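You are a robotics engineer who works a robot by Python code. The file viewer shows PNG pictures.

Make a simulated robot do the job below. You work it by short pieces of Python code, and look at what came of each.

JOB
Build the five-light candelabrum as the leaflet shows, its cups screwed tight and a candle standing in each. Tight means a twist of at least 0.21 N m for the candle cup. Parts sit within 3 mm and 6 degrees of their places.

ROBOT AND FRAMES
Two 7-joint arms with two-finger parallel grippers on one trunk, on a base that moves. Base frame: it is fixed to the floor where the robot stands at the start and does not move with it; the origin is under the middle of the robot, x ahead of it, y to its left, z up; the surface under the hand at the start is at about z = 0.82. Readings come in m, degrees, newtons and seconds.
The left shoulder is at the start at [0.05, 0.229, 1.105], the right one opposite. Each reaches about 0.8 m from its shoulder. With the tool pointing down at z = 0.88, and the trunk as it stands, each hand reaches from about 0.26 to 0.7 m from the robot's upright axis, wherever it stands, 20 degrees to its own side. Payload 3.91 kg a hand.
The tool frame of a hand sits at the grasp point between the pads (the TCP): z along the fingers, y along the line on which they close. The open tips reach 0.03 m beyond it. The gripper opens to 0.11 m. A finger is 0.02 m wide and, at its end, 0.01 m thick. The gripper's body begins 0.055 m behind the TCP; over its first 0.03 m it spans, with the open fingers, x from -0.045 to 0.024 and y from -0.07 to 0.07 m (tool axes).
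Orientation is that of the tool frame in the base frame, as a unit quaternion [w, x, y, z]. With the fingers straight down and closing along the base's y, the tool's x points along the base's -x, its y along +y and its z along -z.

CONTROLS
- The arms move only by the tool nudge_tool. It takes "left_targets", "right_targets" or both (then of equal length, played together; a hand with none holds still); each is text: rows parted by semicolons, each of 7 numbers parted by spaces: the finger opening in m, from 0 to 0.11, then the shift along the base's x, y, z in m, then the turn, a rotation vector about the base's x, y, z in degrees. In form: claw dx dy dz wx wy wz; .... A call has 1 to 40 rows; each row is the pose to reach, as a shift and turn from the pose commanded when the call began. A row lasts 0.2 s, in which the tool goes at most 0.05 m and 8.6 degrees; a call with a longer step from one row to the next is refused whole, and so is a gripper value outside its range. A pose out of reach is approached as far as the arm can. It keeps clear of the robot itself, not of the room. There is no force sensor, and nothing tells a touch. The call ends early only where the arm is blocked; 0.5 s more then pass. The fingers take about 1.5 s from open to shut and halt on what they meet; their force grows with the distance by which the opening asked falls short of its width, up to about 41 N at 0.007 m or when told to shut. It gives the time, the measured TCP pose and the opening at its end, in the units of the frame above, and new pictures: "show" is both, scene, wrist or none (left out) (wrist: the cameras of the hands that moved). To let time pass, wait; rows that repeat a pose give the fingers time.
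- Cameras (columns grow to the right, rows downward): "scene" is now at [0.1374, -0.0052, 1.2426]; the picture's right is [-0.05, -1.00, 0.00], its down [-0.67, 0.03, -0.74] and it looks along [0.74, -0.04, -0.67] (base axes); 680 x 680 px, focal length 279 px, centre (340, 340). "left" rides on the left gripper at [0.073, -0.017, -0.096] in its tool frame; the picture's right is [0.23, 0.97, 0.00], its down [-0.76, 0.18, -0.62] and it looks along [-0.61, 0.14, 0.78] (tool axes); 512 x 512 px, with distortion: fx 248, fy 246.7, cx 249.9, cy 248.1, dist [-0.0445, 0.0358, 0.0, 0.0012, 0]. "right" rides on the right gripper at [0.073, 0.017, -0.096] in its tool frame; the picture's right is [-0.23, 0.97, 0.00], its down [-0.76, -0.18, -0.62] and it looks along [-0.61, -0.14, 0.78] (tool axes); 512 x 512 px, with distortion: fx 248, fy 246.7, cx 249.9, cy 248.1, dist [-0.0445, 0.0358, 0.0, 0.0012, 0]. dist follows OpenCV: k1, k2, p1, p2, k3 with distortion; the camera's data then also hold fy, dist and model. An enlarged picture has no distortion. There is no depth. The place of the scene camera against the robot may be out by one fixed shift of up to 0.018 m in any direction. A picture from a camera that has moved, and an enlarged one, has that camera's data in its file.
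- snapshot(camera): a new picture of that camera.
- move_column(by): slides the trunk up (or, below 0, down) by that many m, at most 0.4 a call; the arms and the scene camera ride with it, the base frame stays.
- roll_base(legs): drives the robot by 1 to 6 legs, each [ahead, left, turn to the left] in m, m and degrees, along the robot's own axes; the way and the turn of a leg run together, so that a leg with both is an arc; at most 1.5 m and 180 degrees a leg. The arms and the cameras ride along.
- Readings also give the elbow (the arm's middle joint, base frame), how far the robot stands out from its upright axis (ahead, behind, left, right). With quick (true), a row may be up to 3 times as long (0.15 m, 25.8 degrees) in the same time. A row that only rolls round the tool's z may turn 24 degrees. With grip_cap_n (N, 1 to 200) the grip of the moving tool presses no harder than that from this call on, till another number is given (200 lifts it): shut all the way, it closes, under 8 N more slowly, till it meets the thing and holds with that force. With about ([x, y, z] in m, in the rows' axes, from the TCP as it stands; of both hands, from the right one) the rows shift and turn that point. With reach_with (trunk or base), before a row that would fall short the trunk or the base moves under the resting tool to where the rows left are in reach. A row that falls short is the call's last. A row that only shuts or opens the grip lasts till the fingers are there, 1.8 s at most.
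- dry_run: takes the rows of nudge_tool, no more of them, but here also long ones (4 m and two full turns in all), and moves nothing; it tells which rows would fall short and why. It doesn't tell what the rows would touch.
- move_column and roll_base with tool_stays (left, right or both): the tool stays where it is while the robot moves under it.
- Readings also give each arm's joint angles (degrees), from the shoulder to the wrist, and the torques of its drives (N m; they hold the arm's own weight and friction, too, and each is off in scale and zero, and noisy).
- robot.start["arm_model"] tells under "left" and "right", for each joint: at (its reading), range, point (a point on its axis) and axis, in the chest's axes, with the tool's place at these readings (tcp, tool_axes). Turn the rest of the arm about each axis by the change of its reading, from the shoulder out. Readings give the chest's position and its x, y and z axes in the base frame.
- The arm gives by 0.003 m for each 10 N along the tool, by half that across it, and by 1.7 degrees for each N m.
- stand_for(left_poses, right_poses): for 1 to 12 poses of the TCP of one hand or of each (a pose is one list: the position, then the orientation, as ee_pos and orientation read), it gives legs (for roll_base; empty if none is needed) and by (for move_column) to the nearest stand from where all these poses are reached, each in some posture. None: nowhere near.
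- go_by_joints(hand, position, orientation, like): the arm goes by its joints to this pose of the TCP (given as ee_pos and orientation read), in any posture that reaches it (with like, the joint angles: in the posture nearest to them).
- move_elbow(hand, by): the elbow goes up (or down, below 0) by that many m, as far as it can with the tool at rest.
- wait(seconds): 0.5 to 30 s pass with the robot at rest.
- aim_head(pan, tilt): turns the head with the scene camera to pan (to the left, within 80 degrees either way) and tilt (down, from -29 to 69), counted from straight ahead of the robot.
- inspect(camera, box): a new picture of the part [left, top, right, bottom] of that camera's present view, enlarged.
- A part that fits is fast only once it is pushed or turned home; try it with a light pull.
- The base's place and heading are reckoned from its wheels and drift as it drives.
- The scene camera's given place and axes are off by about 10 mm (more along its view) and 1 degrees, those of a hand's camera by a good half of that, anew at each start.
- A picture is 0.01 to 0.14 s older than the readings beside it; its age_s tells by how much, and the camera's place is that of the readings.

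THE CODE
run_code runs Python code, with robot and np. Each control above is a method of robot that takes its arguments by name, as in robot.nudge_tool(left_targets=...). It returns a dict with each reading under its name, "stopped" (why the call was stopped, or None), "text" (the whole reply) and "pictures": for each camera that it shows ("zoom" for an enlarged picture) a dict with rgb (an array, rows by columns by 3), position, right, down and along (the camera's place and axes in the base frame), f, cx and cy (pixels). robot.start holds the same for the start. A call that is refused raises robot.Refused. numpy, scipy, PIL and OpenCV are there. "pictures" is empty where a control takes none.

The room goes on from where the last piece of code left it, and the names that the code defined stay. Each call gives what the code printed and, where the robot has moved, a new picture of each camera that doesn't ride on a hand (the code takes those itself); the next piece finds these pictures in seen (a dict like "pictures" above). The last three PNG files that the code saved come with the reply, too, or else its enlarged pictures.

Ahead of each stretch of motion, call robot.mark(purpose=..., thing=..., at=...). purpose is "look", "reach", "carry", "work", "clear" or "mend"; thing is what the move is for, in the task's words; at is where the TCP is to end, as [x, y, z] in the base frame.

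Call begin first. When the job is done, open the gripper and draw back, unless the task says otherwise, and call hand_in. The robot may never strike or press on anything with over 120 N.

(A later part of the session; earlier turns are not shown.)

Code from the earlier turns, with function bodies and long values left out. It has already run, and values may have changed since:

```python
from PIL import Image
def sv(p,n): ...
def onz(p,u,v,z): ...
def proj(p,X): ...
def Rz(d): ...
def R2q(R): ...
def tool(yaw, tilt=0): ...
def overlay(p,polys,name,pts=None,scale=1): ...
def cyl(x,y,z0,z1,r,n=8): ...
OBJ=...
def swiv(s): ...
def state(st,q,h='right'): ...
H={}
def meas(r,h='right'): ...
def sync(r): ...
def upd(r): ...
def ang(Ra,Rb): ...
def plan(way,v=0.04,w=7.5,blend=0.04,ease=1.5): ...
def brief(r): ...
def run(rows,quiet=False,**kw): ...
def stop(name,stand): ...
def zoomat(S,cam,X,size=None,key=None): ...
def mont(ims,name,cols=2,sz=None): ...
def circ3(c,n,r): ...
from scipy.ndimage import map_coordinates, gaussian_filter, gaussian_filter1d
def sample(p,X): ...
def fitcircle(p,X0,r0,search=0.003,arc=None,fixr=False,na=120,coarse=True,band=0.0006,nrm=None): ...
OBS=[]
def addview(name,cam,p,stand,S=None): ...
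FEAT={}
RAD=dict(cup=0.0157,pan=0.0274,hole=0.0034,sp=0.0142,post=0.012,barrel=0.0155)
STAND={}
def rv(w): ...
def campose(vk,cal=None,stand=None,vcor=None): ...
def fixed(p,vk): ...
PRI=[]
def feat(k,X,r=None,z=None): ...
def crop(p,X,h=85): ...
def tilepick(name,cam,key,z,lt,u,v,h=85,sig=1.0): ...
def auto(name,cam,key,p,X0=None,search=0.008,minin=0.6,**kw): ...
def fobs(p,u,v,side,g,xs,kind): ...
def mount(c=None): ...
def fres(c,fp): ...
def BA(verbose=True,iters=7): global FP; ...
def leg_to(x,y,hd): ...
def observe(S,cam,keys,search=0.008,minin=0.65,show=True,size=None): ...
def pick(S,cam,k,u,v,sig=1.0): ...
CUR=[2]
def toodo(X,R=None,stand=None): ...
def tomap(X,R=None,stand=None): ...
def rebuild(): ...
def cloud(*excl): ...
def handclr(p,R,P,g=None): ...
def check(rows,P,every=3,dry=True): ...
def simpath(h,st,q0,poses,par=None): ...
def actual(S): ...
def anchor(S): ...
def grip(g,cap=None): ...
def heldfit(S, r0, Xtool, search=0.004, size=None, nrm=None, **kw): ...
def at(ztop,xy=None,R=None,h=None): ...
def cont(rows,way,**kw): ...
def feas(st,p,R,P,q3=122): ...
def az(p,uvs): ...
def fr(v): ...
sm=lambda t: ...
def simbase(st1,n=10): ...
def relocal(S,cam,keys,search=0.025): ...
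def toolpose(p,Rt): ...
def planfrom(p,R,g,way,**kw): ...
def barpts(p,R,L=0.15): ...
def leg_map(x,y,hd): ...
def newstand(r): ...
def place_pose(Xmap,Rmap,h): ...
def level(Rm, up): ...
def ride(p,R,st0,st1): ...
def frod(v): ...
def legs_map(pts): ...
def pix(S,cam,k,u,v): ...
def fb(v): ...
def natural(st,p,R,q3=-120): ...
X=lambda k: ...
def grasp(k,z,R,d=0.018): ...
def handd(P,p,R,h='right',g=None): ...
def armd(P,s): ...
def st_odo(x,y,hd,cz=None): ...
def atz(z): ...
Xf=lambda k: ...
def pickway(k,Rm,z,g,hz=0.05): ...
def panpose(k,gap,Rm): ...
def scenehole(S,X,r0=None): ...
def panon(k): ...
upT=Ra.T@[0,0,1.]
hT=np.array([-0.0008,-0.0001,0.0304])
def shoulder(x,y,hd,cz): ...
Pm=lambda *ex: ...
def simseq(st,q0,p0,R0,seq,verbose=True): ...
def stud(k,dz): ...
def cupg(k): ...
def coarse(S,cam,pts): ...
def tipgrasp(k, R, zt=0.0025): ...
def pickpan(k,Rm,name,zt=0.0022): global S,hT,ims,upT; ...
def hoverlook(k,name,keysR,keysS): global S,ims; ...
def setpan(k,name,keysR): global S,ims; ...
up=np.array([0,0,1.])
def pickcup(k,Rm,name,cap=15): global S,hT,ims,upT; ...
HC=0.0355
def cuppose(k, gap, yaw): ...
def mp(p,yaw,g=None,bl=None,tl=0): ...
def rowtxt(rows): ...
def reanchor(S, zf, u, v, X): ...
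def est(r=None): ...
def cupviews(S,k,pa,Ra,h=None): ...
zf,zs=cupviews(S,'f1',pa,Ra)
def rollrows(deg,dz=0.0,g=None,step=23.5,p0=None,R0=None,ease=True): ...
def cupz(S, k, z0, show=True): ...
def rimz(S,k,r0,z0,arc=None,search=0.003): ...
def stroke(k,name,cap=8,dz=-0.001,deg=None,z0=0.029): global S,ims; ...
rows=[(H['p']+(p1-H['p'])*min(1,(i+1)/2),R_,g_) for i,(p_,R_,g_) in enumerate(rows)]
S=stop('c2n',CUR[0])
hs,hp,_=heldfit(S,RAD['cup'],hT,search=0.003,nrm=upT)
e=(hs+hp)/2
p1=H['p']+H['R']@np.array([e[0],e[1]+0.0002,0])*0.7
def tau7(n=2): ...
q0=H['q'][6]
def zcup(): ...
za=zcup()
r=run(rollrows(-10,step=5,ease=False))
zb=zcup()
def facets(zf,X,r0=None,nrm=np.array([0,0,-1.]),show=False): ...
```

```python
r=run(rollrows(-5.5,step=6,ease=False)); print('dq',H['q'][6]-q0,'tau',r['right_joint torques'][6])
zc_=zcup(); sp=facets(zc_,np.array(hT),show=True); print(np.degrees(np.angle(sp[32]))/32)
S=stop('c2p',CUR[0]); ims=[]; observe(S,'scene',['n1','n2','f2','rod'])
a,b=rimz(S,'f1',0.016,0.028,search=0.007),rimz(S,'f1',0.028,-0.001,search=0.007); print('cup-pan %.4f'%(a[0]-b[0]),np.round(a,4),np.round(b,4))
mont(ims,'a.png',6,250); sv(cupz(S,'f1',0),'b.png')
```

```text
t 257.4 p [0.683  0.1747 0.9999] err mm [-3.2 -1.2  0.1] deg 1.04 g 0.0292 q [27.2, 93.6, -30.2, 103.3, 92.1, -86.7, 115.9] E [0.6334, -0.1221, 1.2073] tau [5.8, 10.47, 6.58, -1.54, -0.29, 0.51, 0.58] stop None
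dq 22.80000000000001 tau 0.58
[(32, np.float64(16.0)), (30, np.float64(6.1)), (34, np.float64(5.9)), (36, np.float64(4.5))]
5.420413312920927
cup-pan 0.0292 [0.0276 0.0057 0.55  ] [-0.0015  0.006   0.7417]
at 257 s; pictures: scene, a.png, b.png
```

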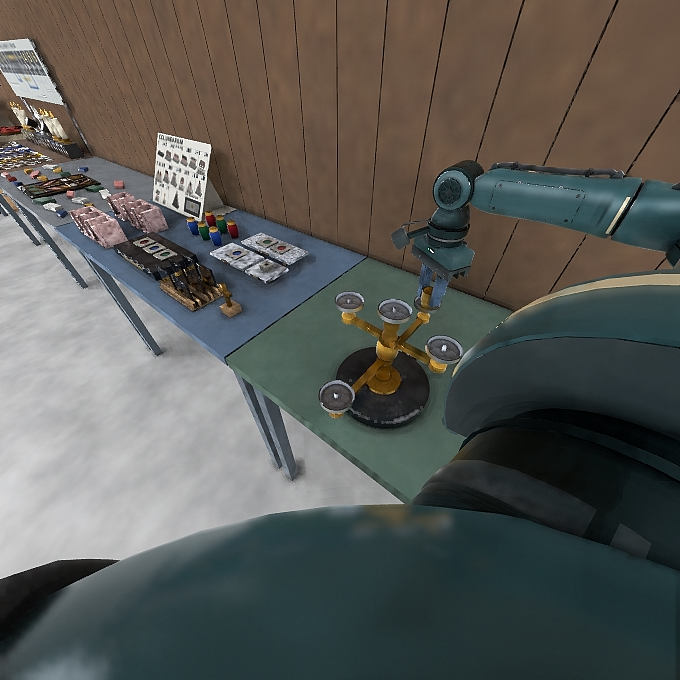

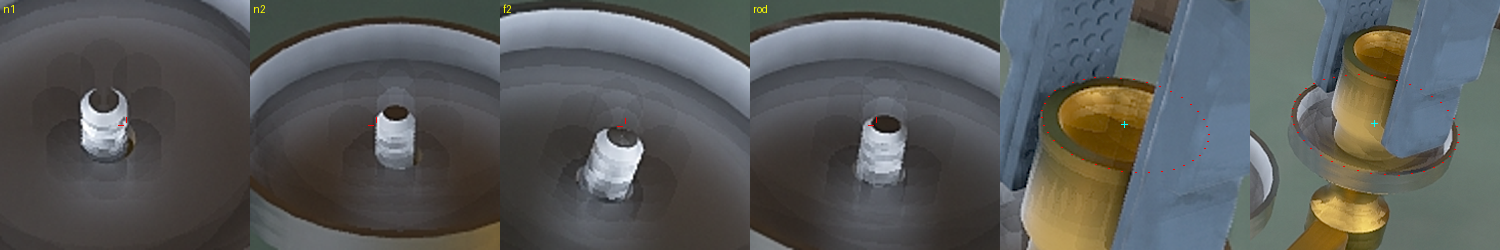

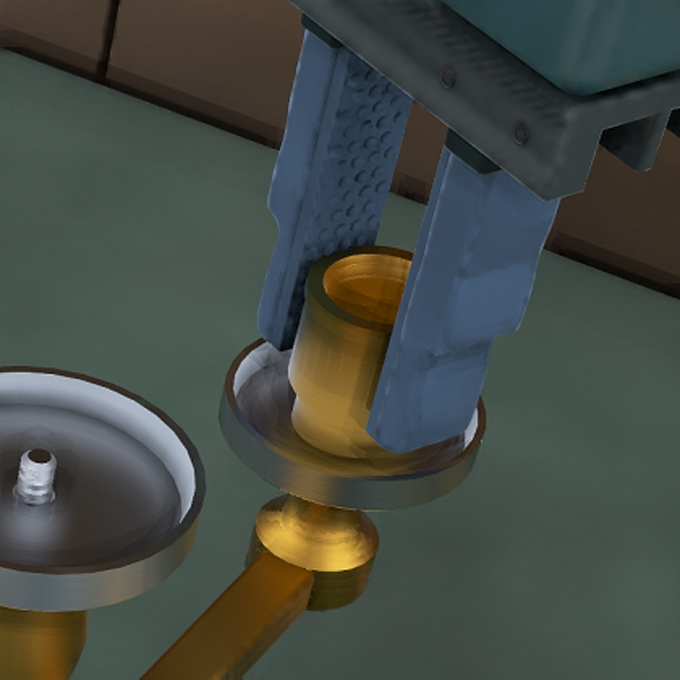

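```python
def cupon(k): OBJ['cup_'+k]=cyl(*Xf(k)[:2],Xf(k)[2]-0.008,Xf(k)[2]+0.0285,0.016,10)
cupon('f1')
OBJ['wall']=np.array([[0.986,y,z] for y in np.arange(-0.6,0.4,0.02) for z in np.arange(0.83,1.3,0.02)])
def simseq(st,q0,p0,R0,seq,verbose=True):
    q=q0; p,R=p0,R0; res=[]
    for name,pt,Rt,ex,zs in seq:
        rows=planfrom(p,R,0.05,[(np.r_[p[:2],max(zs,p[2]+0.03)],None,None,0.05),(np.r_[pt[:2],max(zs,pt[2]+0.03)],Rt,None,0.05),(pt,Rt)],v=0.045)
        o=simpath('right',st,q,[(a,b) for a,b,g in rows]); P=Pm('wall',*ex); A=[armd(P,s) for s in o]
        q=o[-1]['q']; p,R=pt,Rt; res.append((name,min(A),o[-1]['err'],q))
        if verbose: print('  %-6s'%name,q.round().astype(int).tolist(),'sw %d arm %.3f err %.3f'%(swiv(o[-1]),min(A),max(s['err'] for s in o)),'q6 min %d'%min(s['q'][5] for s in o))
    return res
cg=lambda k:np.r_[Xf(k)[:2],0.935]
for (yb,hd) in [(-0.12,60),(-0.14,56),(-0.10,52)]:
    st=(0.108,yb,hd,1.272); print(st,shoulder(*st))
    p0=np.array([0.66,0.05,1.1]); s=natural(st,p0,tool(200),q3=-95)
    T=tool(220)
    seq=[('cup1',cupg('cup1'),tool(90),(),1.0),('n2',stud('n2',0.035),T,(),1.1),('cup3',cupg('cup3'),T,(),1.08),('rod',stud('rod',0.035),T,(),1.12),('cup4',cupg('cup4'),T,(),1.08),('f2',stud('f2',0.035),T,(),1.1),
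         ('cup5',cupg('cup5'),tool(170),(),1.1),('n1',stud('n1',0.035),T,(),1.1),('cand5',cg('cand5'),T,(),1.1),('n2',stud('n2',0.115),T,(),1.18),('cand1',cg('cand1'),T,(),1.1),('rod',stud('rod',0.115),T,(),1.19)]
    simseq(st,s['q'],p0,tool(200),seq)
```

```text
(0.108, -0.12, 60, 1.272) [ 0.3313 -0.1912  1.272 ]
  cup1   [6, 64, -27, 100, 60, -77, 171] sw 98 arm -0.006 err 0.000 q6 min -93
  n2     [79, 24, -77, 66, 77, -94, 61] sw 102 arm -0.006 err 0.000 q6 min -115
  cup3   [56, 65, -88, 39, 104, -62, -10] sw 66 arm 0.064 err 0.000 q6 min -96
  rod    [88, 42, -88, 94, 88, -91, 72] sw 91 arm 0.073 err 0.000 q6 min -97
  cup4   [62, 79, -117, 43, 133, -52, -30] sw 38 arm 0.069 err 0.000 q6 min -92
  f2     [82, 59, -86, 114, 85, -89, 75] sw 91 arm 0.080 err 0.000 q6 min -94
  cup5   [86, 109, -131, 98, 83, -45, 62] sw 55 arm 0.039 err 0.000 q6 min -93
  n1     [78, 28, -91, 103, 79, -86, 96] sw 93 arm 0.044 err 0.000 q6 min -98
  cand5  [106, 122, -121, 52, 95, -71, -48] sw 77 arm 0.064 err 0.000 q6 min -93
  n2     [87, 23, -74, 66, 81, -102, 61] sw 103 arm 0.072 err 0.000 q6 min -114
  cand1  [81, 107, -112, 86, 95, -59, -3] sw 64 arm 0.107 err 0.000 q6 min -104
  rod    [88, 40, -73, 92, 89, -105, 72] sw 102 arm 0.112 err 0.000 q6 min -112
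(0.108, -0.14, 56, 1.272) [ 0.3258 -0.2266  1.272 ]
  cup1   [20, 57, -38, 95, 58, -81, 170] sw 105 arm -0.027 err 0.000 q6 min -93
  n2     [82, 12, -80, 51, 79, -92, 55] sw 100 arm -0.027 err 0.001 q6 min -115
  cup3   [60, 54, -86, 30, 100, -65, -11] sw 73 arm 0.049 err 0.000 q6 min -94
  rod    [91, 32, -92, 84, 91, -88, 68] sw 87 arm 0.058 err 0.000 q6 min -96
  cup4   [63, 73, -111, 42, 123, -55, -24] sw 47 arm 0.068 err 0.000 q6 min -90
  f2     [90, 49, -96, 106, 88, -84, 74] sw 86 arm 0.080 err 0.000 q6 min -93
  cup5   [87, 100, -131, 98, 83, -46, 67] sw 56 arm 0.042 err 0.000 q6 min -96
  n1     [83, 19, -96, 94, 83, -82, 92] sw 88 arm 0.046 err 0.000 q6 min -93
  cand5  [104, 117, -123, 59, 96, -69, -41] sw 74 arm 0.068 err 0.000 q6 min -96
  n2     [90, 12, -80, 51, 84, -98, 55] sw 99 arm 0.076 err 0.000 q6 min -113
  cand1  [81, 99, -111, 86, 94, -61, 1] sw 66 arm 0.107 err 0.000 q6 min -100
  rod    [95, 31, -85, 82, 94, -99, 67] sw 93 arm 0.112 err 0.000 q6 min -109
(0.108, -0.1, 52, 1.272) [ 0.3192 -0.2016  1.272 ]
  cup1   [27, 61, -49, 97, 62, -76, 170] sw 97 arm -0.004 err 0.000 q6 min -93
  n2     [82, 14, -82, 61, 80, -92, 58] sw 99 arm -0.001 err 0.000 q6 min -111
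  cup3   [62, 52, -88, 29, 100, -65, -14] sw 73 arm 0.046 err 0.000 q6 min -94
  rod    [92, 33, -94, 90, 92, -87, 69] sw 86 arm 0.056 err 0.000 q6 min -95
  cup4   [62, 69, -108, 36, 123, -57, -29] sw 48 arm 0.067 err 0.000 q6 min -90
  f2     [92, 50, -98, 111, 89, -83, 73] sw 84 arm 0.079 err 0.000 q6 min -93
  cup5   [88, 99, -132, 96, 85, -47, 61] sw 56 arm 0.037 err 0.000 q6 min -97
  n1     [84, 20, -98, 100, 83, -81, 94] sw 87 arm 0.041 err 0.000 q6 min -93
  cand5  [105, 109, -130, 50, 103, -67, -48] sw 68 arm 0.073 err 0.000 q6 min -96
  n2     [91, 14, -81, 60, 86, -98, 58] sw 97 arm 0.080 err 0.000 q6 min -112
  cand1  [82, 97, -112, 83, 95, -61, -3] sw 66 arm 0.102 err 0.000 q6 min -100
  rod    [97, 32, -87, 88, 96, -97, 68] sw 90 arm 0.106 err 0.000 q6 min -110
at 257 s; pictures: none, as the robot has not moved
```

```python
robot.mark(purpose='clear',thing='candle cup',at=[float(v) for v in H['p']+[0,0,0.11]])
r=grip(0.046,200)
r=run(plan([(H['p']+[0,0,0.04],)],v=0.025,ease=1))
d=min(0.085,H['r']['trunk travel left (down, up)'][1]-0.008); print(H['r']['trunk travel left (down, up)'],d)
r=robot.move_column(by=float(d)); print(r['stopped']); sync(r); print(H['st'],H['p'],H['q'])
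stG=st_odo(0.108,-0.12,60); Rm=tool(250,0); po,Ro=toodo(np.r_[Xf('cup3')[:2]+[-0.02,0.0],1.04],Rm)
pr_,Rr_=ride(po,Ro,stG,H['st']); print(pr_)
sN=natural(H['st'],pr_,Rr_,q3=-95); print(sN['q'],sN['E'])
P=cloud()
for t in np.linspace(0,1,7):
    s=state(H['st'],H['q']+(sN['q']-H['q'])*t); print(round(t,2),s['p'].round(3),s['E'].round(2),'arm %.3f hand %.3f'%(armd(P,s),handclr(s['p'],s['R'],P)))
S=stop('c2q',CUR[0]); sv(S['right'],'b.png')
```

```text
t 257.9 p [0.6846 0.1754 0.9987] err mm [-1.6 -0.5 -1.1] deg 0.24 g 0.0461 q [27.2, 93.5, -30.1, 103.1, 92.2, -86.7, 116.4] E [0.632, -0.1198, 1.2028] tau [6.06, 9.54, 6.31, -0.2, -0.13, -0.04, 0.07] stop None
t 258.9 p [0.6836 0.1745 1.0399] err mm [-2.6 -1.4  0.1] deg 0.24 g 0.0461 q [30.1, 93.7, -25.8, 102.9, 93.9, -93.7, 116.5] E [0.6367, -0.1233, 1.2081] tau [6.02, 10.1, 5.87, -0.9, -0.02, -0.05, 0.02] stop None
[-0.411, 0.092] 0.08399999999999999
None
(0.0996, -0.0214, 73.08178158285916, 1.2726) [0.6835 0.1741 1.1225] [ 33.   93.1 -27.9 102.8  93.5 -94.5 116.5]
[0.8181 0.1638 1.04  ]
[ 80.1248  83.4872 -86.9062  68.1264  91.4727 -83.3501 -25.4765] [ 0.6416 -0.0772  1.2642]
0.0 [0.682 0.175 1.123] [ 0.63 -0.12  1.29] arm 0.146 hand 0.098
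0.17 [0.705 0.176 1.106] [ 0.63 -0.12  1.28] arm 0.140 hand 0.082
0.33 [0.727 0.176 1.089] [ 0.64 -0.11  1.27] arm 0.135 hand 0.068
0.5 [0.749 0.176 1.072] [ 0.64 -0.1   1.27] arm 0.131 hand 0.058
0.67 [0.771 0.174 1.058] [ 0.64 -0.1   1.26] arm 0.129 hand 0.054
0.83 [0.794 0.17  1.047] [ 0.64 -0.09  1.26] arm 0.129 hand 0.062
1.0 [0.818 0.164 1.04 ] [ 0.64 -0.08  1.26] arm 0.131 hand 0.085
at 261 s; pictures: scene, b.png
```

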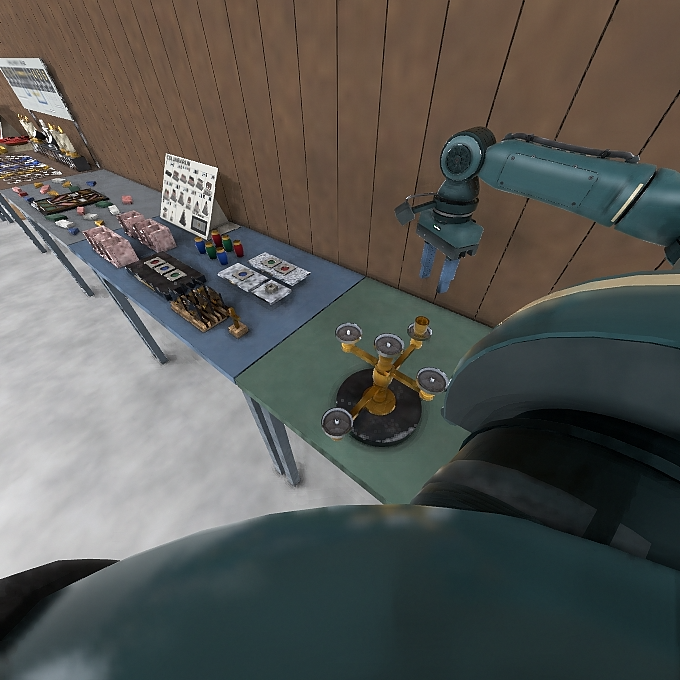

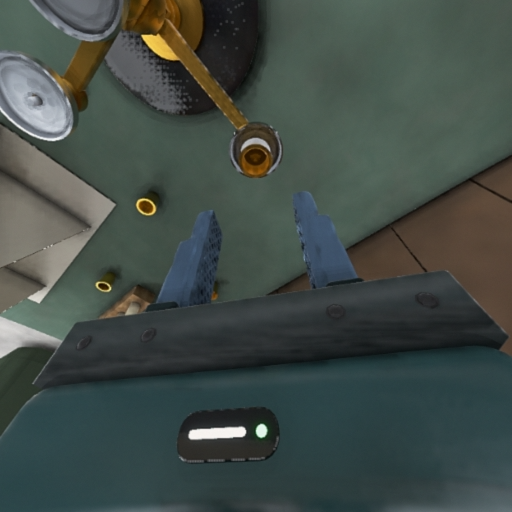

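```python
pz,_=toodo(cupg('cup3'),Rm)
robot.mark(purpose='reach',thing='candle cup',at=[float(v) for v in pz])
r=robot.go_by_joints(hand='right',position=[float(v) for v in pr_],orientation=[float(v) for v in R2q(Rr_)],like=[float(v) for v in sN['q']]); print(r['stopped']); upd(r); H['p'],H['R']=pr_,Rr_; brief(r)
P=cloud()
for t in np.linspace(0,1,5):
    s=state(np.array(H['st'])+(np.array(stG)-H['st'])*t,H['q']); print(round(t,2),s['p'].round(3),'arm %.3f hand %.3f'%(armd(P,s),handclr(s['p'],s['R'],P)))
assert np.abs(H['q']-sN['q']).max()<25
r=robot.roll_base(legs=[leg_map(0.108,-0.12,60)]); print(r['stopped'],r['robot x, y, heading'],stG); k=newstand(r); print(k,H['p'],H['st'])
S=stop('G0',CUR[0]); sv(S['right'],'b.png')
relocal(S,'right',['cup1','cup3','cup4','cup5'])
```

```text
None
t 263.8 p [0.8191 0.1639 1.0398] err mm [ 1.   0.1 -0.2] deg 0.12 g 0.0461 q [71.4, 83.0, -77.6, 67.8, 90.3, -83.7, -25.5] E [0.6436, -0.0766, 1.264] tau [7.24, 4.04, 5.52, -0.47, -0.1, -0.1, 0.1] stop None
0.0 [0.819 0.164 1.04 ] arm 0.130 hand 0.085
0.25 [0.829 0.089 1.039] arm 0.116 hand 0.096
0.5 [0.837 0.014 1.037] arm 0.106 hand 0.084
0.75 [ 0.84  -0.062  1.036] arm 0.098 hand 0.076
1.0 [ 0.841 -0.138  1.035] arm 0.094 hand 0.072
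None [0.0971, -0.1222, 57.5] (np.float64(0.09896092571923676), np.float64(-0.12203434175344899), np.float64(57.27539258653327), 1.2726)
10 [ 0.8398 -0.1334  1.0408] (0.0984, -0.1216, 57.636906192421364, 1.2773)
cup1 [-2.6  4.5] 1.0 | cup3 [-1.1  5.7] 1.0 | 
drift [ 2.8 -3.9] -0.35 res [-0.5  0.1  0.5 -0.1 -0.3]
at 266 s; pictures: scene, b.png
```

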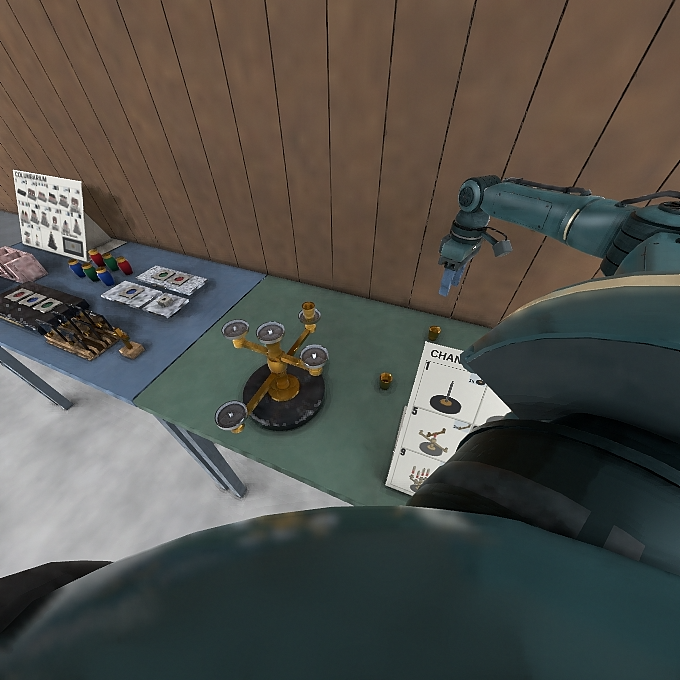

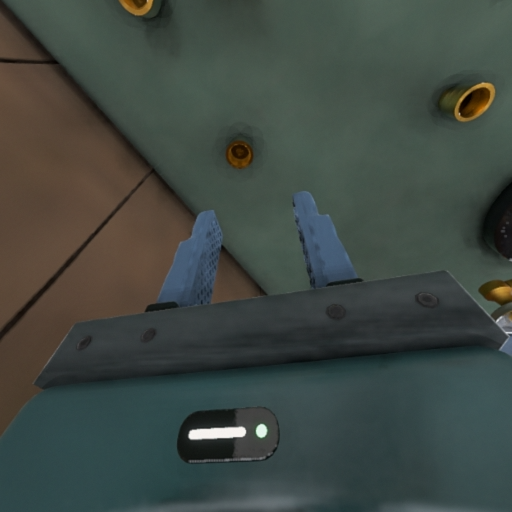

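```python
ren={k:k+'_0' for k in ('n1','f1','n2','f2')}
for k,k0 in ren.items(): FEAT[k0]=dict(FEAT[k]); FEAT[k]=dict(X=FEAT[k0]['X'].copy(),r=None,z=None)
for o in OBS: o['key']=ren.get(o['key'],o['key'])
PRI[:]=[([ren.get(k,k) for k in ks],fn) for ks,fn in PRI]
def setarms(a1,a2):
    c=Xf('rod')
    for k,r_,a in (('f1',0.15,a1),('n1',-0.15,a1),('n2',0.095,90+a2),('f2',-0.095,90+a2)):
        FEAT[k]['X']=np.r_[c[:2]+r_*np.array([np.cos(np.radians(a)),np.sin(np.radians(a))]),FEAT[k+'_0']['X'][2]]
setarms(-1.5,-0.8)
ims=[]
observe(S,'right',['cup1','cup3'],search=0.003)
observe(S,'scene',['cup1','cup3','rod','n1','n2','f2'],search=0.004)
mont(ims,'a.png',4,250)
```

```text
cup1 [ 0.6451 -0.016   0.8551] r 0.0161 inl 1.00 
cup3 [ 0.8703 -0.1024  0.855 ] r 0.0160 inl 1.00 
cup1 [ 0.6476 -0.0168  0.8551] r 0.0159 inl 1.00 
cup3 [ 0.8716 -0.1028  0.855 ] r 0.0160 inl 0.91
at 266 s; pictures: a.png
```

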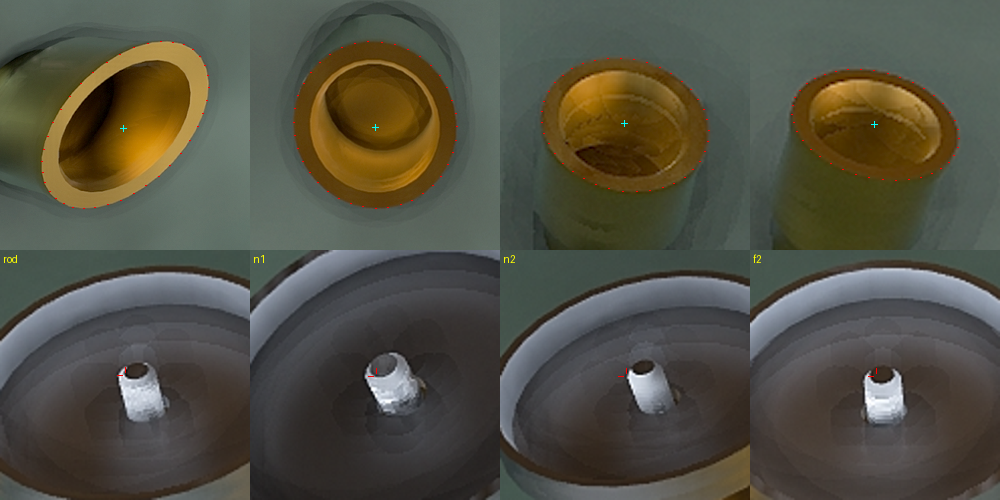

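```python
pick(S,'scene','rod',136,370); BA(); anchor(S)
def scenept(S,k,u,v):
    lt=S['lt']['scene',k]; z=fixed(S['z']['scene',k],(S['name'],'scene')); return onz(z,lt[0]+(u%250)*124/250,lt[1]+(v%250)*124/250,Xf(k)[2])
c=scenept(S,'rod',136,370); print(c-Xf('rod'))
for k,u,v in [('n1',385,364),('n2',643,367),('f2',882,375)]:
    d=scenept(S,k,u,v)-c; print(k,d,np.linalg.norm(d[:2]),np.degrees(np.arctan2(d[1],d[0])))
print('robot map',tomap([*H['r']['robot x, y, heading'][:2],0]),H['st'][2]+np.degrees(STAND[CUR[0]][2]))
Rm=tool(250,0); p,R=toodo(np.r_[Xf('cup3')[:2],Xf('cup3')[2]+0.0065],Rm)
rows=plan([(p+[0,0,0.08],R,0.048,0.04),(p+[0,0,0.034],R,0.048)],v=0.04,ease=2)
o=check(cont(rows,[(p,)]),cloud('cup3'),2)
```

```text
chi2 252 n 299 fp [ 0.0004  0.0098  0.0287 -0.0013] fchi 9.5
right [-1.1  2.3 -6.1] [ 0.73 -0.79 -0.56] +- [0.1 0.3 0.4] [0.03 0.03 0.03]
scene [  8.8   3.5 -11.9] [-0.31 -0.05 -0.03] +- [0.5 0.5 0.5] [0.04 0.04 0.03]
stand {9: [-2.05, 23.21, 2.73], 10: [0.01, 20.07, 2.35]} view [(('G0', 'right'), [0.31, -0.06, -0.73, -0.04, -0.06, -0.02]), (('G0', 'scene'), [-0.53, 0.08, 0.02, -0.01, 0.02, 0.01])]
z {'cand': (0.9725, 0.0009), 'cup': (0.8551, 0.0005), 'hole': (0.8221, 0.0005), 'pan': (0.828, 0.0005), 'plate': (0.8219, 0.0007), 'stud': (0.87, 0.0005)} r {'barrel': 0.01605, 'cup': 0.01596, 'disc': 0.09905, 'hole': 0.00352, 'pan': 0.02796, 'sp': 0.01447}
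worst [(('s1', 'right'), 'leafTR', 2.1, 5.8), (('s1', 'right'), 'cand3', 1.8, 2.5), (('s1', 'right'), 'cand2', 1.8, 2.5), (('R0', 'scene'), 'cand5', 1.2, 1.8)]
anchor shift mm [-0.1 -0.4 -1.1] deg 0.16
[ 0.0001 -0.0001  0.    ]
n1 [-0.1496  0.0049 -0.0755] 0.14965181018387405 178.130361965681
n2 [ 0.0027  0.0945 -0.0274] 0.09455752244623297 88.36033391230576
f2 [-0.0025 -0.0948 -0.0276] 0.0948148216598185 -91.52141754374006
robot map [ 0.1066 -0.1205  0.    ] 59.984616928462216
0 [ 0.842 -0.134  1.031] [71, 83, -78, 67, 91, -82, -26] E [ 0.61 -0.32  1.26] sw 85 arm 0.093 hand 0.070 err 0.000
2 [ 0.855 -0.135  0.968] [64, 77, -81, 58, 94, -74, -30] E [ 0.61 -0.29  1.24] sw 78 arm 0.080 hand 0.057 err 0.000
4 [ 0.86  -0.135  0.904] [58, 70, -83, 47, 98, -66, -36] E [ 0.62 -0.26  1.21] sw 72 arm 0.074 hand 0.052 err 0.000
6 [ 0.86  -0.135  0.879] [55, 67, -83, 42, 100, -64, -38] E [ 0.62 -0.25  1.2 ] sw 70 arm 0.072 hand 0.052 err 0.000
7 [ 0.86  -0.135  0.862] [53, 64, -82, 37, 102, -62, -40] E [ 0.61 -0.24  1.19] sw 69 arm 0.062 hand 0.052 err 0.000
min arm 0.062 (row 7) hand 0.052 (row 5)
every row is in reach
at 266 s; pictures: scene
```

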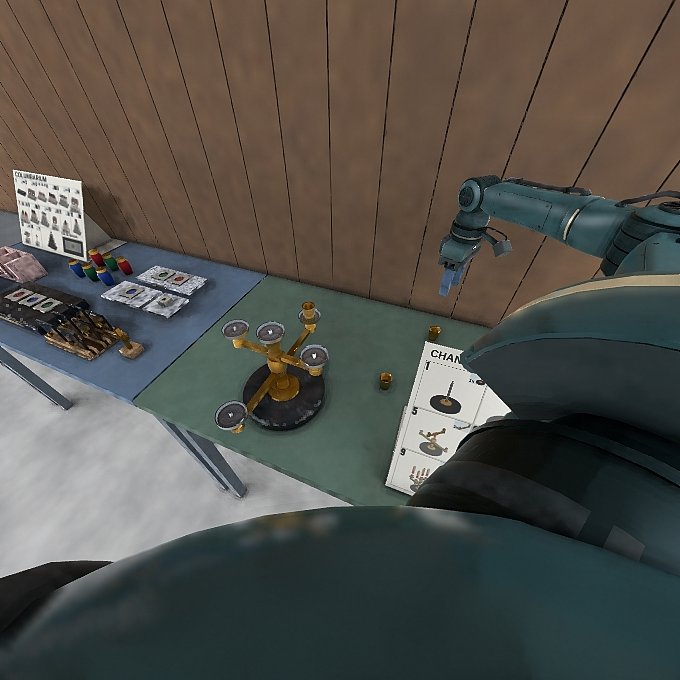

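```python
setarms(-1.87,-1.58)
r=run(rows)
S=stop('c3b',CUR[0]); ims=[]; observe(S,'right',['cup3'],search=0.004); BA(False); pa,Ra=actual(S); print((toodo(pa)-H['p'])*1000)
assert np.linalg.norm(toodo(pa)-H['p'])<0.005 and any(o['view']==('c3b','right') for o in OBS) and ang(toodo(pa,Ra)[1],H['R'])<1.2
pickcup('cup3',Rm,'c3'); mont(ims,'a.png',5,250); sv(S['right'],'b.png')
```

```text
t 268.1 p [ 0.8587 -0.1366  0.8981] err mm [-1.7 -1.3  2.5] deg 0.35 g 0.0481 q [55.5, 69.3, -79.8, 46.2, 97.5, -65.9, -35.6] E [0.6129, -0.2629, 1.2068] tau [8.83, 7.41, 3.87, -0.64, -0.08, -0.05, 0.1] stop None
cup3 [ 0.8705 -0.102   0.8551] r 0.0160 inl 1.00 
[-2.1106 -0.828   1.9955]
anchor shift mm [-2.1 -0.8  2. ] deg 0.36
t 269.4 p [ 0.8622 -0.133   0.8615] err mm [ 1.5  2.2 -0.1] deg 0.49 g 0.0445 q [52.0, 63.3, -78.7, 36.8, 99.3, -62.8, -40.6] E [0.6124, -0.2402, 1.1818] tau [9.16, 7.75, 3.07, -1.85, -0.08, -0.06, -0.01] stop None
cup3 [ 0.8706 -0.1014  0.8551] r 0.0161 inl 1.00 
anchor shift mm [ 0.8  1.7 -0.2] deg 0.35
held: on plane [0.0017 0.     0.0063] by size [0.0018 0.0001 0.006 ] r 0.01600 inl 1.00
off axis [1.65 0.03 6.26]
t 270.9 p [ 0.8615 -0.1344  0.8612] err mm [ 0.5  0.5 -0.2] deg 0.14 g 0.0301 q [51.9, 63.3, -78.6, 36.6, 99.4, -62.8, -40.8] E [0.6124, -0.2402, 1.1818] tau [8.58, 7.98, 2.98, -1.42, -0.1, -0.06, 0.06] stop None
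held: on plane [ 0.0005 -0.0004  0.0062] by size [ 0.0007 -0.0003  0.0059] r 0.01601 inl 0.80
hT [ 0.0006 -0.0003  0.0061] [-0.0057 -0.0035 -1.    ]
at 271 s; pictures: scene, a.png, b.png
```

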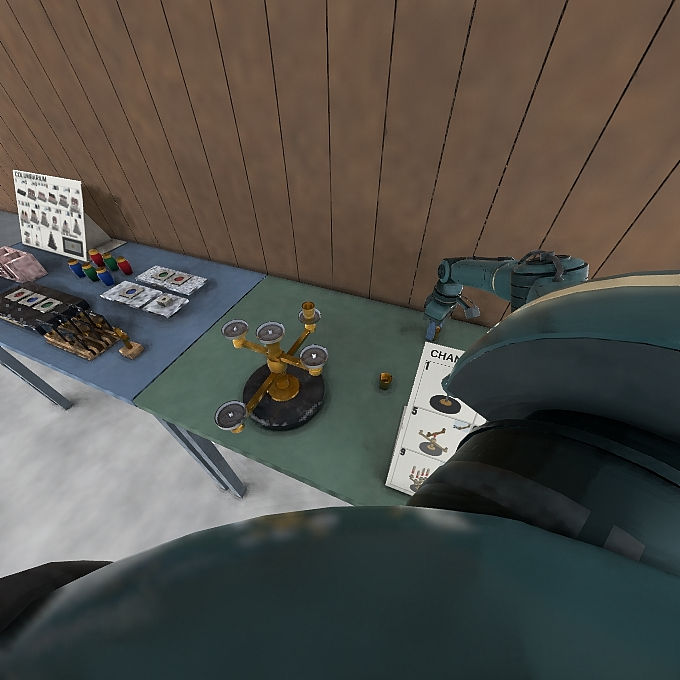

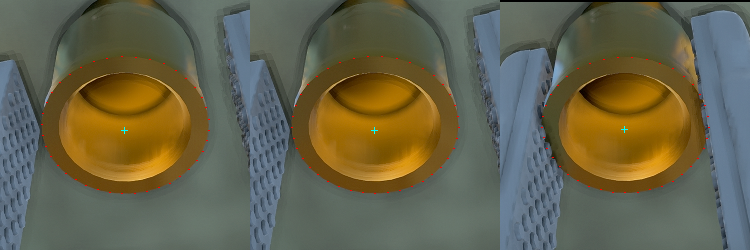

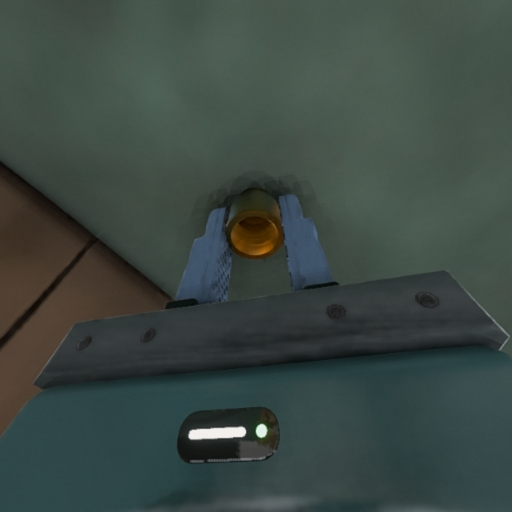

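```python
ph,Rh=cuppose('n2',0.035,438)
rows=plan([mp([0.84,-0.075,0.96],268,None,0.05),mp([0.73,0.09,1.08],340,None,0.08),mp([0.57,0.285,1.115],420,None,0.03),(ph,Rh)],v=0.04,w=14,ease=2.5)
print(len(rows)); o=check(rows,cloud(),2)
print(max(ang(a[1],b[1]) for a,b in zip(rows,rows[1:])))
```

```text
19
0 [ 0.859 -0.133  0.868] [52, 65, -79, 41, 99, -63, -40] E [ 0.61 -0.25  1.19] sw 72 arm 0.064 hand 0.054 err 0.000
2 [ 0.843 -0.117  0.923] [58, 73, -79, 57, 94, -68, -39] E [ 0.62 -0.28  1.22] sw 76 arm 0.093 hand 0.073 err 0.000
4 [ 0.814 -0.077  0.981] [64, 77, -77, 71, 89, -76, -47] E [ 0.62 -0.29  1.24] sw 83 arm 0.110 hand 0.102 err 0.000
6 [ 0.78  -0.02   1.021] [70, 74, -76, 78, 86, -84, -61] E [ 0.62 -0.27  1.25] sw 89 arm 0.113 hand 0.139 err 0.000
8 [0.744 0.037 1.059] [75, 68, -75, 82, 84, -91, -76] E [ 0.63 -0.24  1.25] sw 94 arm 0.116 hand 0.133 err 0.000
10 [0.702 0.097 1.084] [80, 59, -76, 82, 84, -95, -92] E [ 0.63 -0.19  1.25] sw 97 arm 0.119 hand 0.084 err 0.000
12 [0.657 0.159 1.097] [83, 49, -78, 80, 84, -96, -108] E [ 0.62 -0.14  1.26] sw 98 arm 0.122 hand 0.073 err 0.000
14 [0.61  0.22  1.107] [87, 38, -80, 73, 85, -96, -128] E [ 0.6  -0.08  1.27] sw 97 arm 0.129 hand 0.058 err 0.000
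16 [0.562 0.272 1.105] [88, 27, -83, 66, 86, -95, -149] E [ 0.58 -0.03  1.27] sw 95 arm 0.140 hand 0.061 err 0.000
18 [0.54  0.283 1.09 ] [88, 24, -85, 66, 87, -93, -156] E [ 0.57 -0.02  1.27] sw 94 arm 0.141 hand 0.047 err 0.000
min arm 0.064 (row 0) hand 0.047 (row 18)
every row is in reach
12.661021753324153
at 271 s; pictures: scene
```

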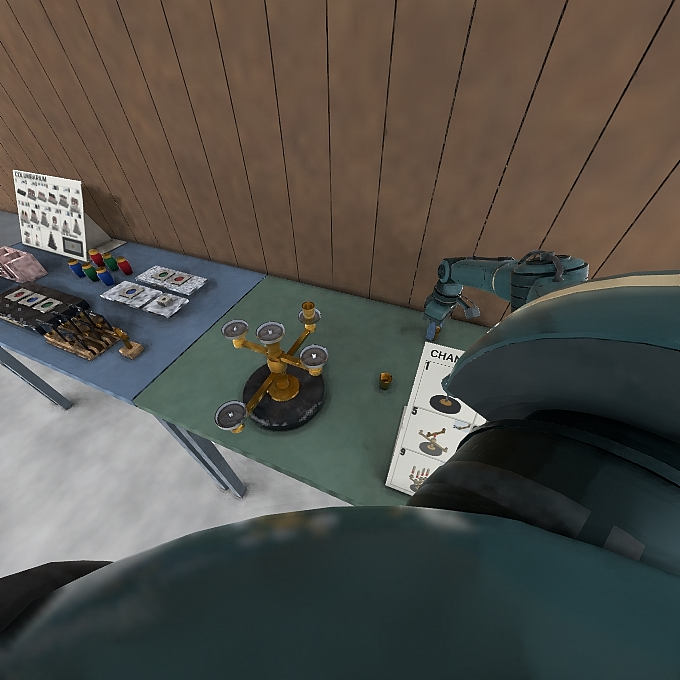

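```python
def cuphover(k,name):
    global S,ims,zf,hT
    S=stop(name,CUR[0]); ims=[]; hs,hp,_=heldfit(S,RAD['cup'],hT,search=0.002,nrm=upT); hT=(hs+hp)/2
    vk=(name,'right'); addview(name,'right',S['right'],S['stand'],S); pa,Ra=actual(S); c=Xf(k); cr=pa+Ra@hT; ax=Ra[:,2]
    zf=fixed(zoomat({'right':fixed(S['right'],vk),'z':{}},'right',c,size=86),vk)
    overlay(zf,[circ3(c,up,0.0019),circ3(c-0.002*up,up,0.028),circ3(cr+HC*ax,ax,0.012)],'a.png',scale=2)
    f=fitcircle(zf,c-0.002*up,0.028,search=0.004); print('pan fit',(f['c']-c)*1000,f['r'],f['inl'])
    print('est',(pa+Ra@(hT+[0,0,HC])-c)*1000,Ra[:2,2],'pred px',np.array(proj(zf,c))*2)
robot.mark(purpose='carry',thing='candle cup',at=[float(v) for v in ph-[0,0,0.038]])
r=run(rows,quick=True)
cuphover('n2','c3e')
```

```text
t 275.1 p [0.54   0.2837 1.0885] err mm [ 0.4  0.6 -1.5] deg 0.32 g 0.0301 q [85.8, 24.1, -81.8, 65.8, 83.9, -94.2, -157.1] E [0.565, -0.0169, 1.257] tau [16.56, -0.36, 5.73, 0.18, -0.1, 0.14, 0.09] stop None
held: on plane [ 0.0006 -0.0003  0.0061] by size [ 0.0009 -0.0003  0.0057] r 0.01602 inl 0.82
pan fit [ 0.1592 -0.4833 -2.    ] 0.027819023573800214 0.7
est [ 0.4679  0.9665 32.8677] [-0.      0.0027] pred px [510.9247 515.3406]
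at 275 s; pictures: scene, a.png
```

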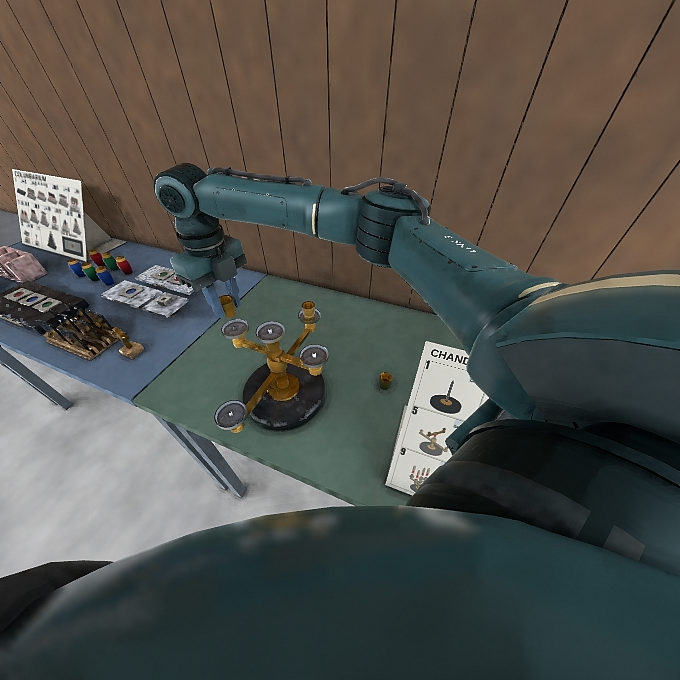

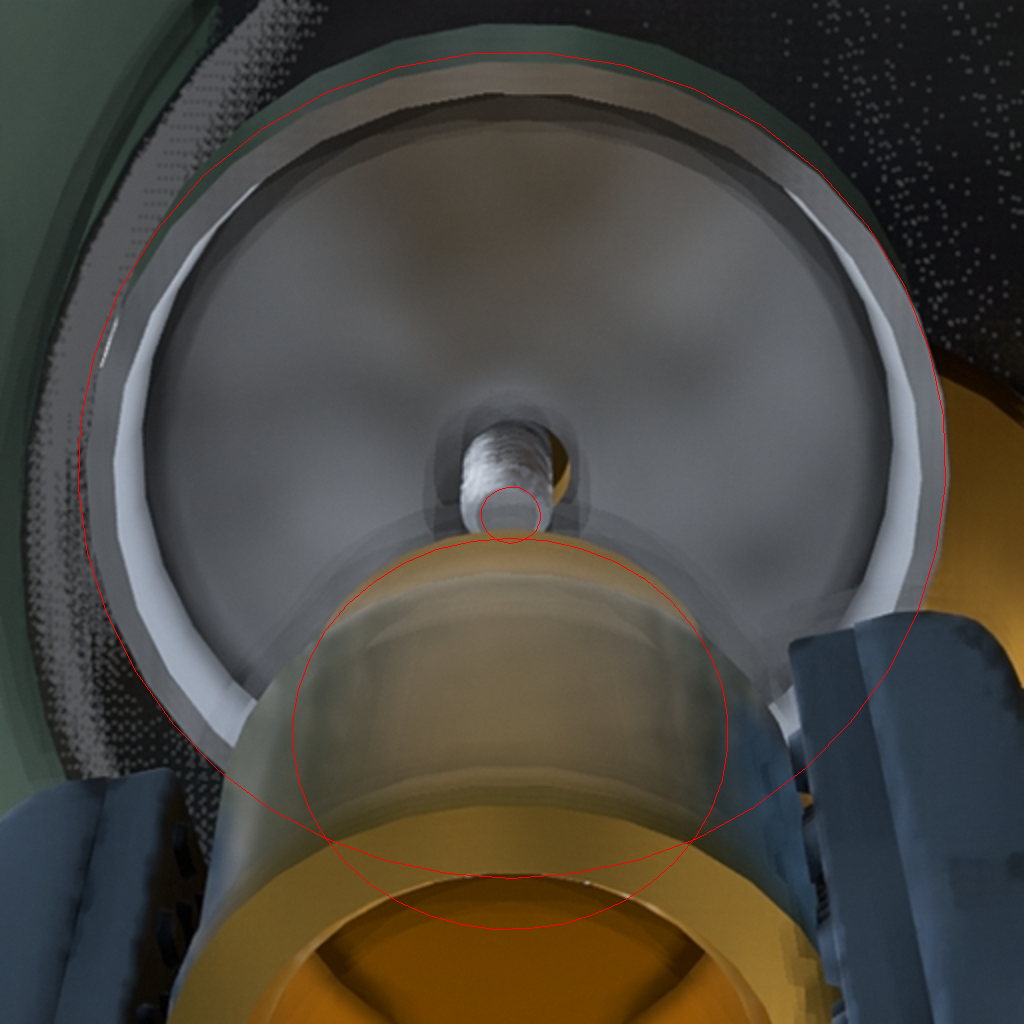

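```python
def cupnear(k,u,v,yaw,name,gap=0.0012):
    global S
    pa,Ra=reanchor(S,zf,u/2,v/2,Xf(k))
    ph,Rh=cuppose(k,gap,yaw)
    r=run(plan([(ph+[0,0,0.014],Rh,None,0.005),(ph,Rh)],v=0.012,ease=1.5))
    S=stop(name,CUR[0]); pa,Ra=est(); e=pa+Ra@(hT+[0,0,HC])-Xf(k)
    rt=-0.23*Ra[:,0]+0.97*Ra[:,1]; dn=-(0.97*Ra[:,0]+0.23*Ra[:,1]); print('est',e*1000,'right %.2f down %.2f'%(e@rt*1000,e@dn*1000),Ra[:2,2])
    z1,z2=cupviews(S,k,pa,Ra); print('pred pan px',np.array(proj(z1,Xf(k)-0.002*up))*2); return rt,dn
rt,dn=cupnear('n2',506,524,438,'c3f')
```

```text
shift by sight [0.5 0.4 0. ] anchor [ 1.   1.1 -2.3] tilt [-0.      0.0027]
t 276.3 p [0.539  0.2825 1.0562] err mm [-0.5 -0.5  0.1] deg 0.17 g 0.0301 q [82.6, 24.4, -82.4, 66.1, 82.1, -91.2, -156.9] E [0.5654, -0.0186, 1.2409] tau [16.83, -0.47, 5.68, 0.57, -0.1, 0.05, 0.01] stop None
est [-0.0734  0.0268  0.5662] right -0.08 down 0.01 [-0.0031  0.0001]
pred pan px [511.7768 429.965 ]
at 276 s; pictures: scene, a.png, b.png
```

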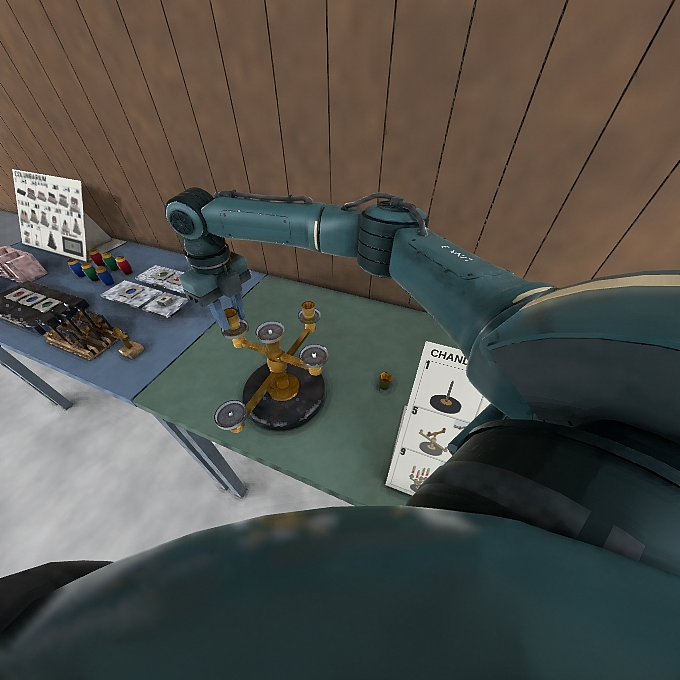

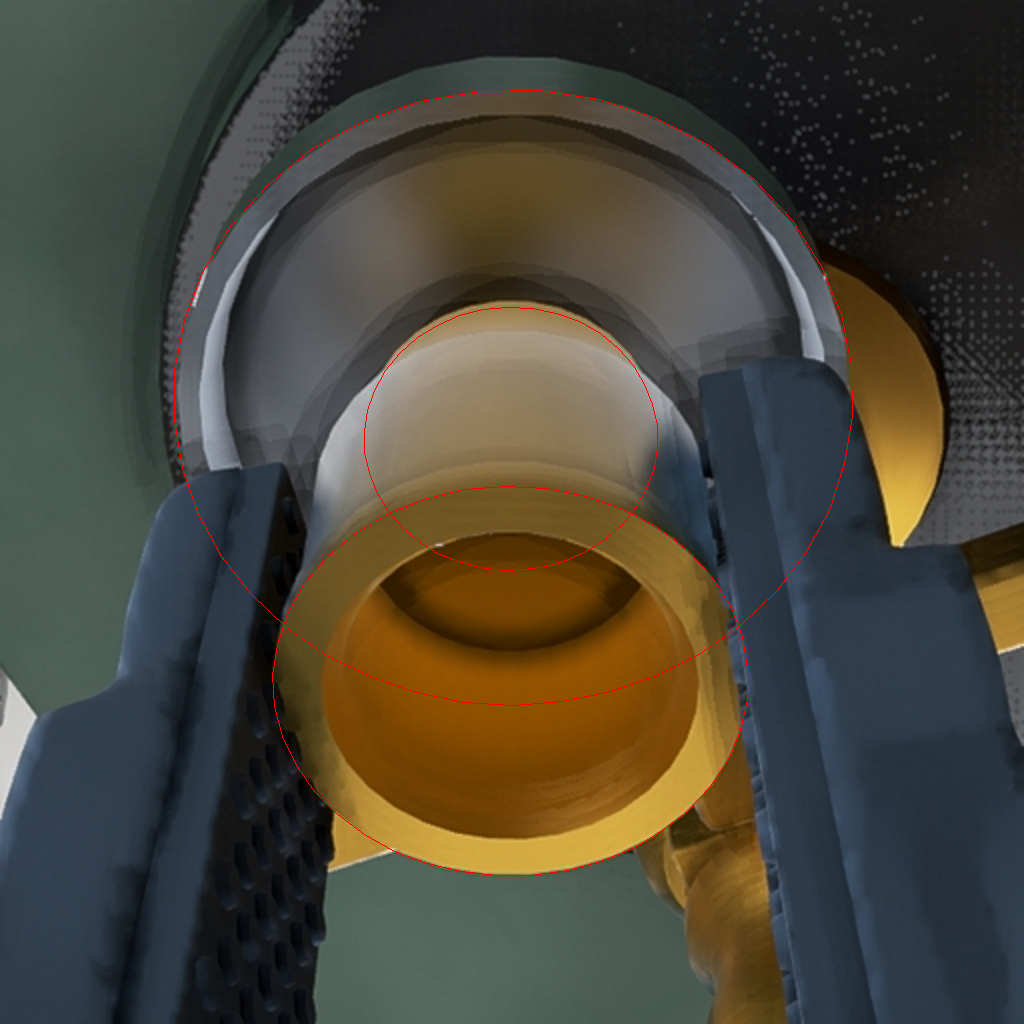

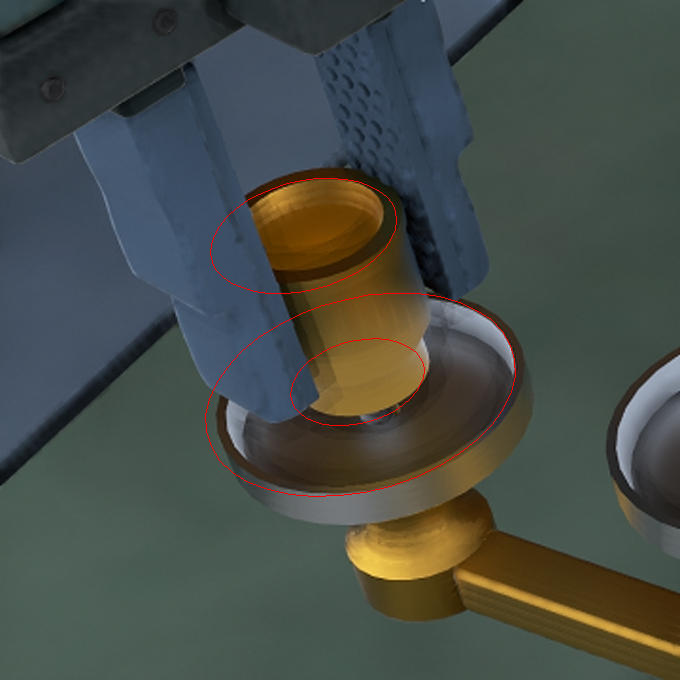

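```python
def cuph(S,k,z0=0.030,search=0.004):
    a,b=rimz(S,k,0.016,z0,search=search),rimz(S,k,0.028,-0.001,search=search); print('cup-pan %.4f'%(a[0]-b[0]),np.round(a,4),np.round(b,4)); return a[0]-b[0]
ims=[]; h=cuph(S,'n2',0.037)
def cupset(k,dr,dd,drop,name):
    global S
    d=Rz(-np.degrees(STAND[CUR[0]][2]))@(dr*rt+dd*dn); d[2]=0
    p0=meas(H['r'])[0]
    r=run(plan([(H['p']+d+[0,0,-0.001],None,None,0.0005),(H['p']+d+[0,0,-drop],)],v=0.002,ease=1))
    print('moved',(meas(r)[0]-p0)*1000)
    S=stop(name,CUR[0]); heldfit(S,RAD['cup'],hT,search=0.002,nrm=upT); return cuph(S,k,0.032)
assert 0.036<h<0.040
h=cupset('n2',-0.0005,0,h-0.0315,'c3g'); mont(ims,'a.png',5,250); sv(cupz(S,'n2',0),'b.png')
```

```text
cup-pan 0.0400 [0.0379 0.0016 0.65  ] [-0.002   0.0017  0.75  ]
t 277.6 p [0.54   0.282  1.0494] err mm [ 0.9 -1.2  1.8] deg 0.17 g 0.03 q [82.0, 24.3, -82.5, 65.9, 81.8, -90.7, -157.0] E [0.5647, -0.0182, 1.2395] tau [14.67, -0.27, 4.88, 0.77, -0.14, 0.13, 0.08] stop None
moved [ 1.  -0.5 -6.8]
held: on plane [ 0.0008 -0.0003  0.0059] by size [ 0.0011 -0.0002  0.0053] r 0.01604 inl 0.76
cup-pan 0.0328 [0.0311 0.0011 0.6583] [-0.0017  0.0018  0.7083]
at 278 s; pictures: scene, a.png, b.png
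```

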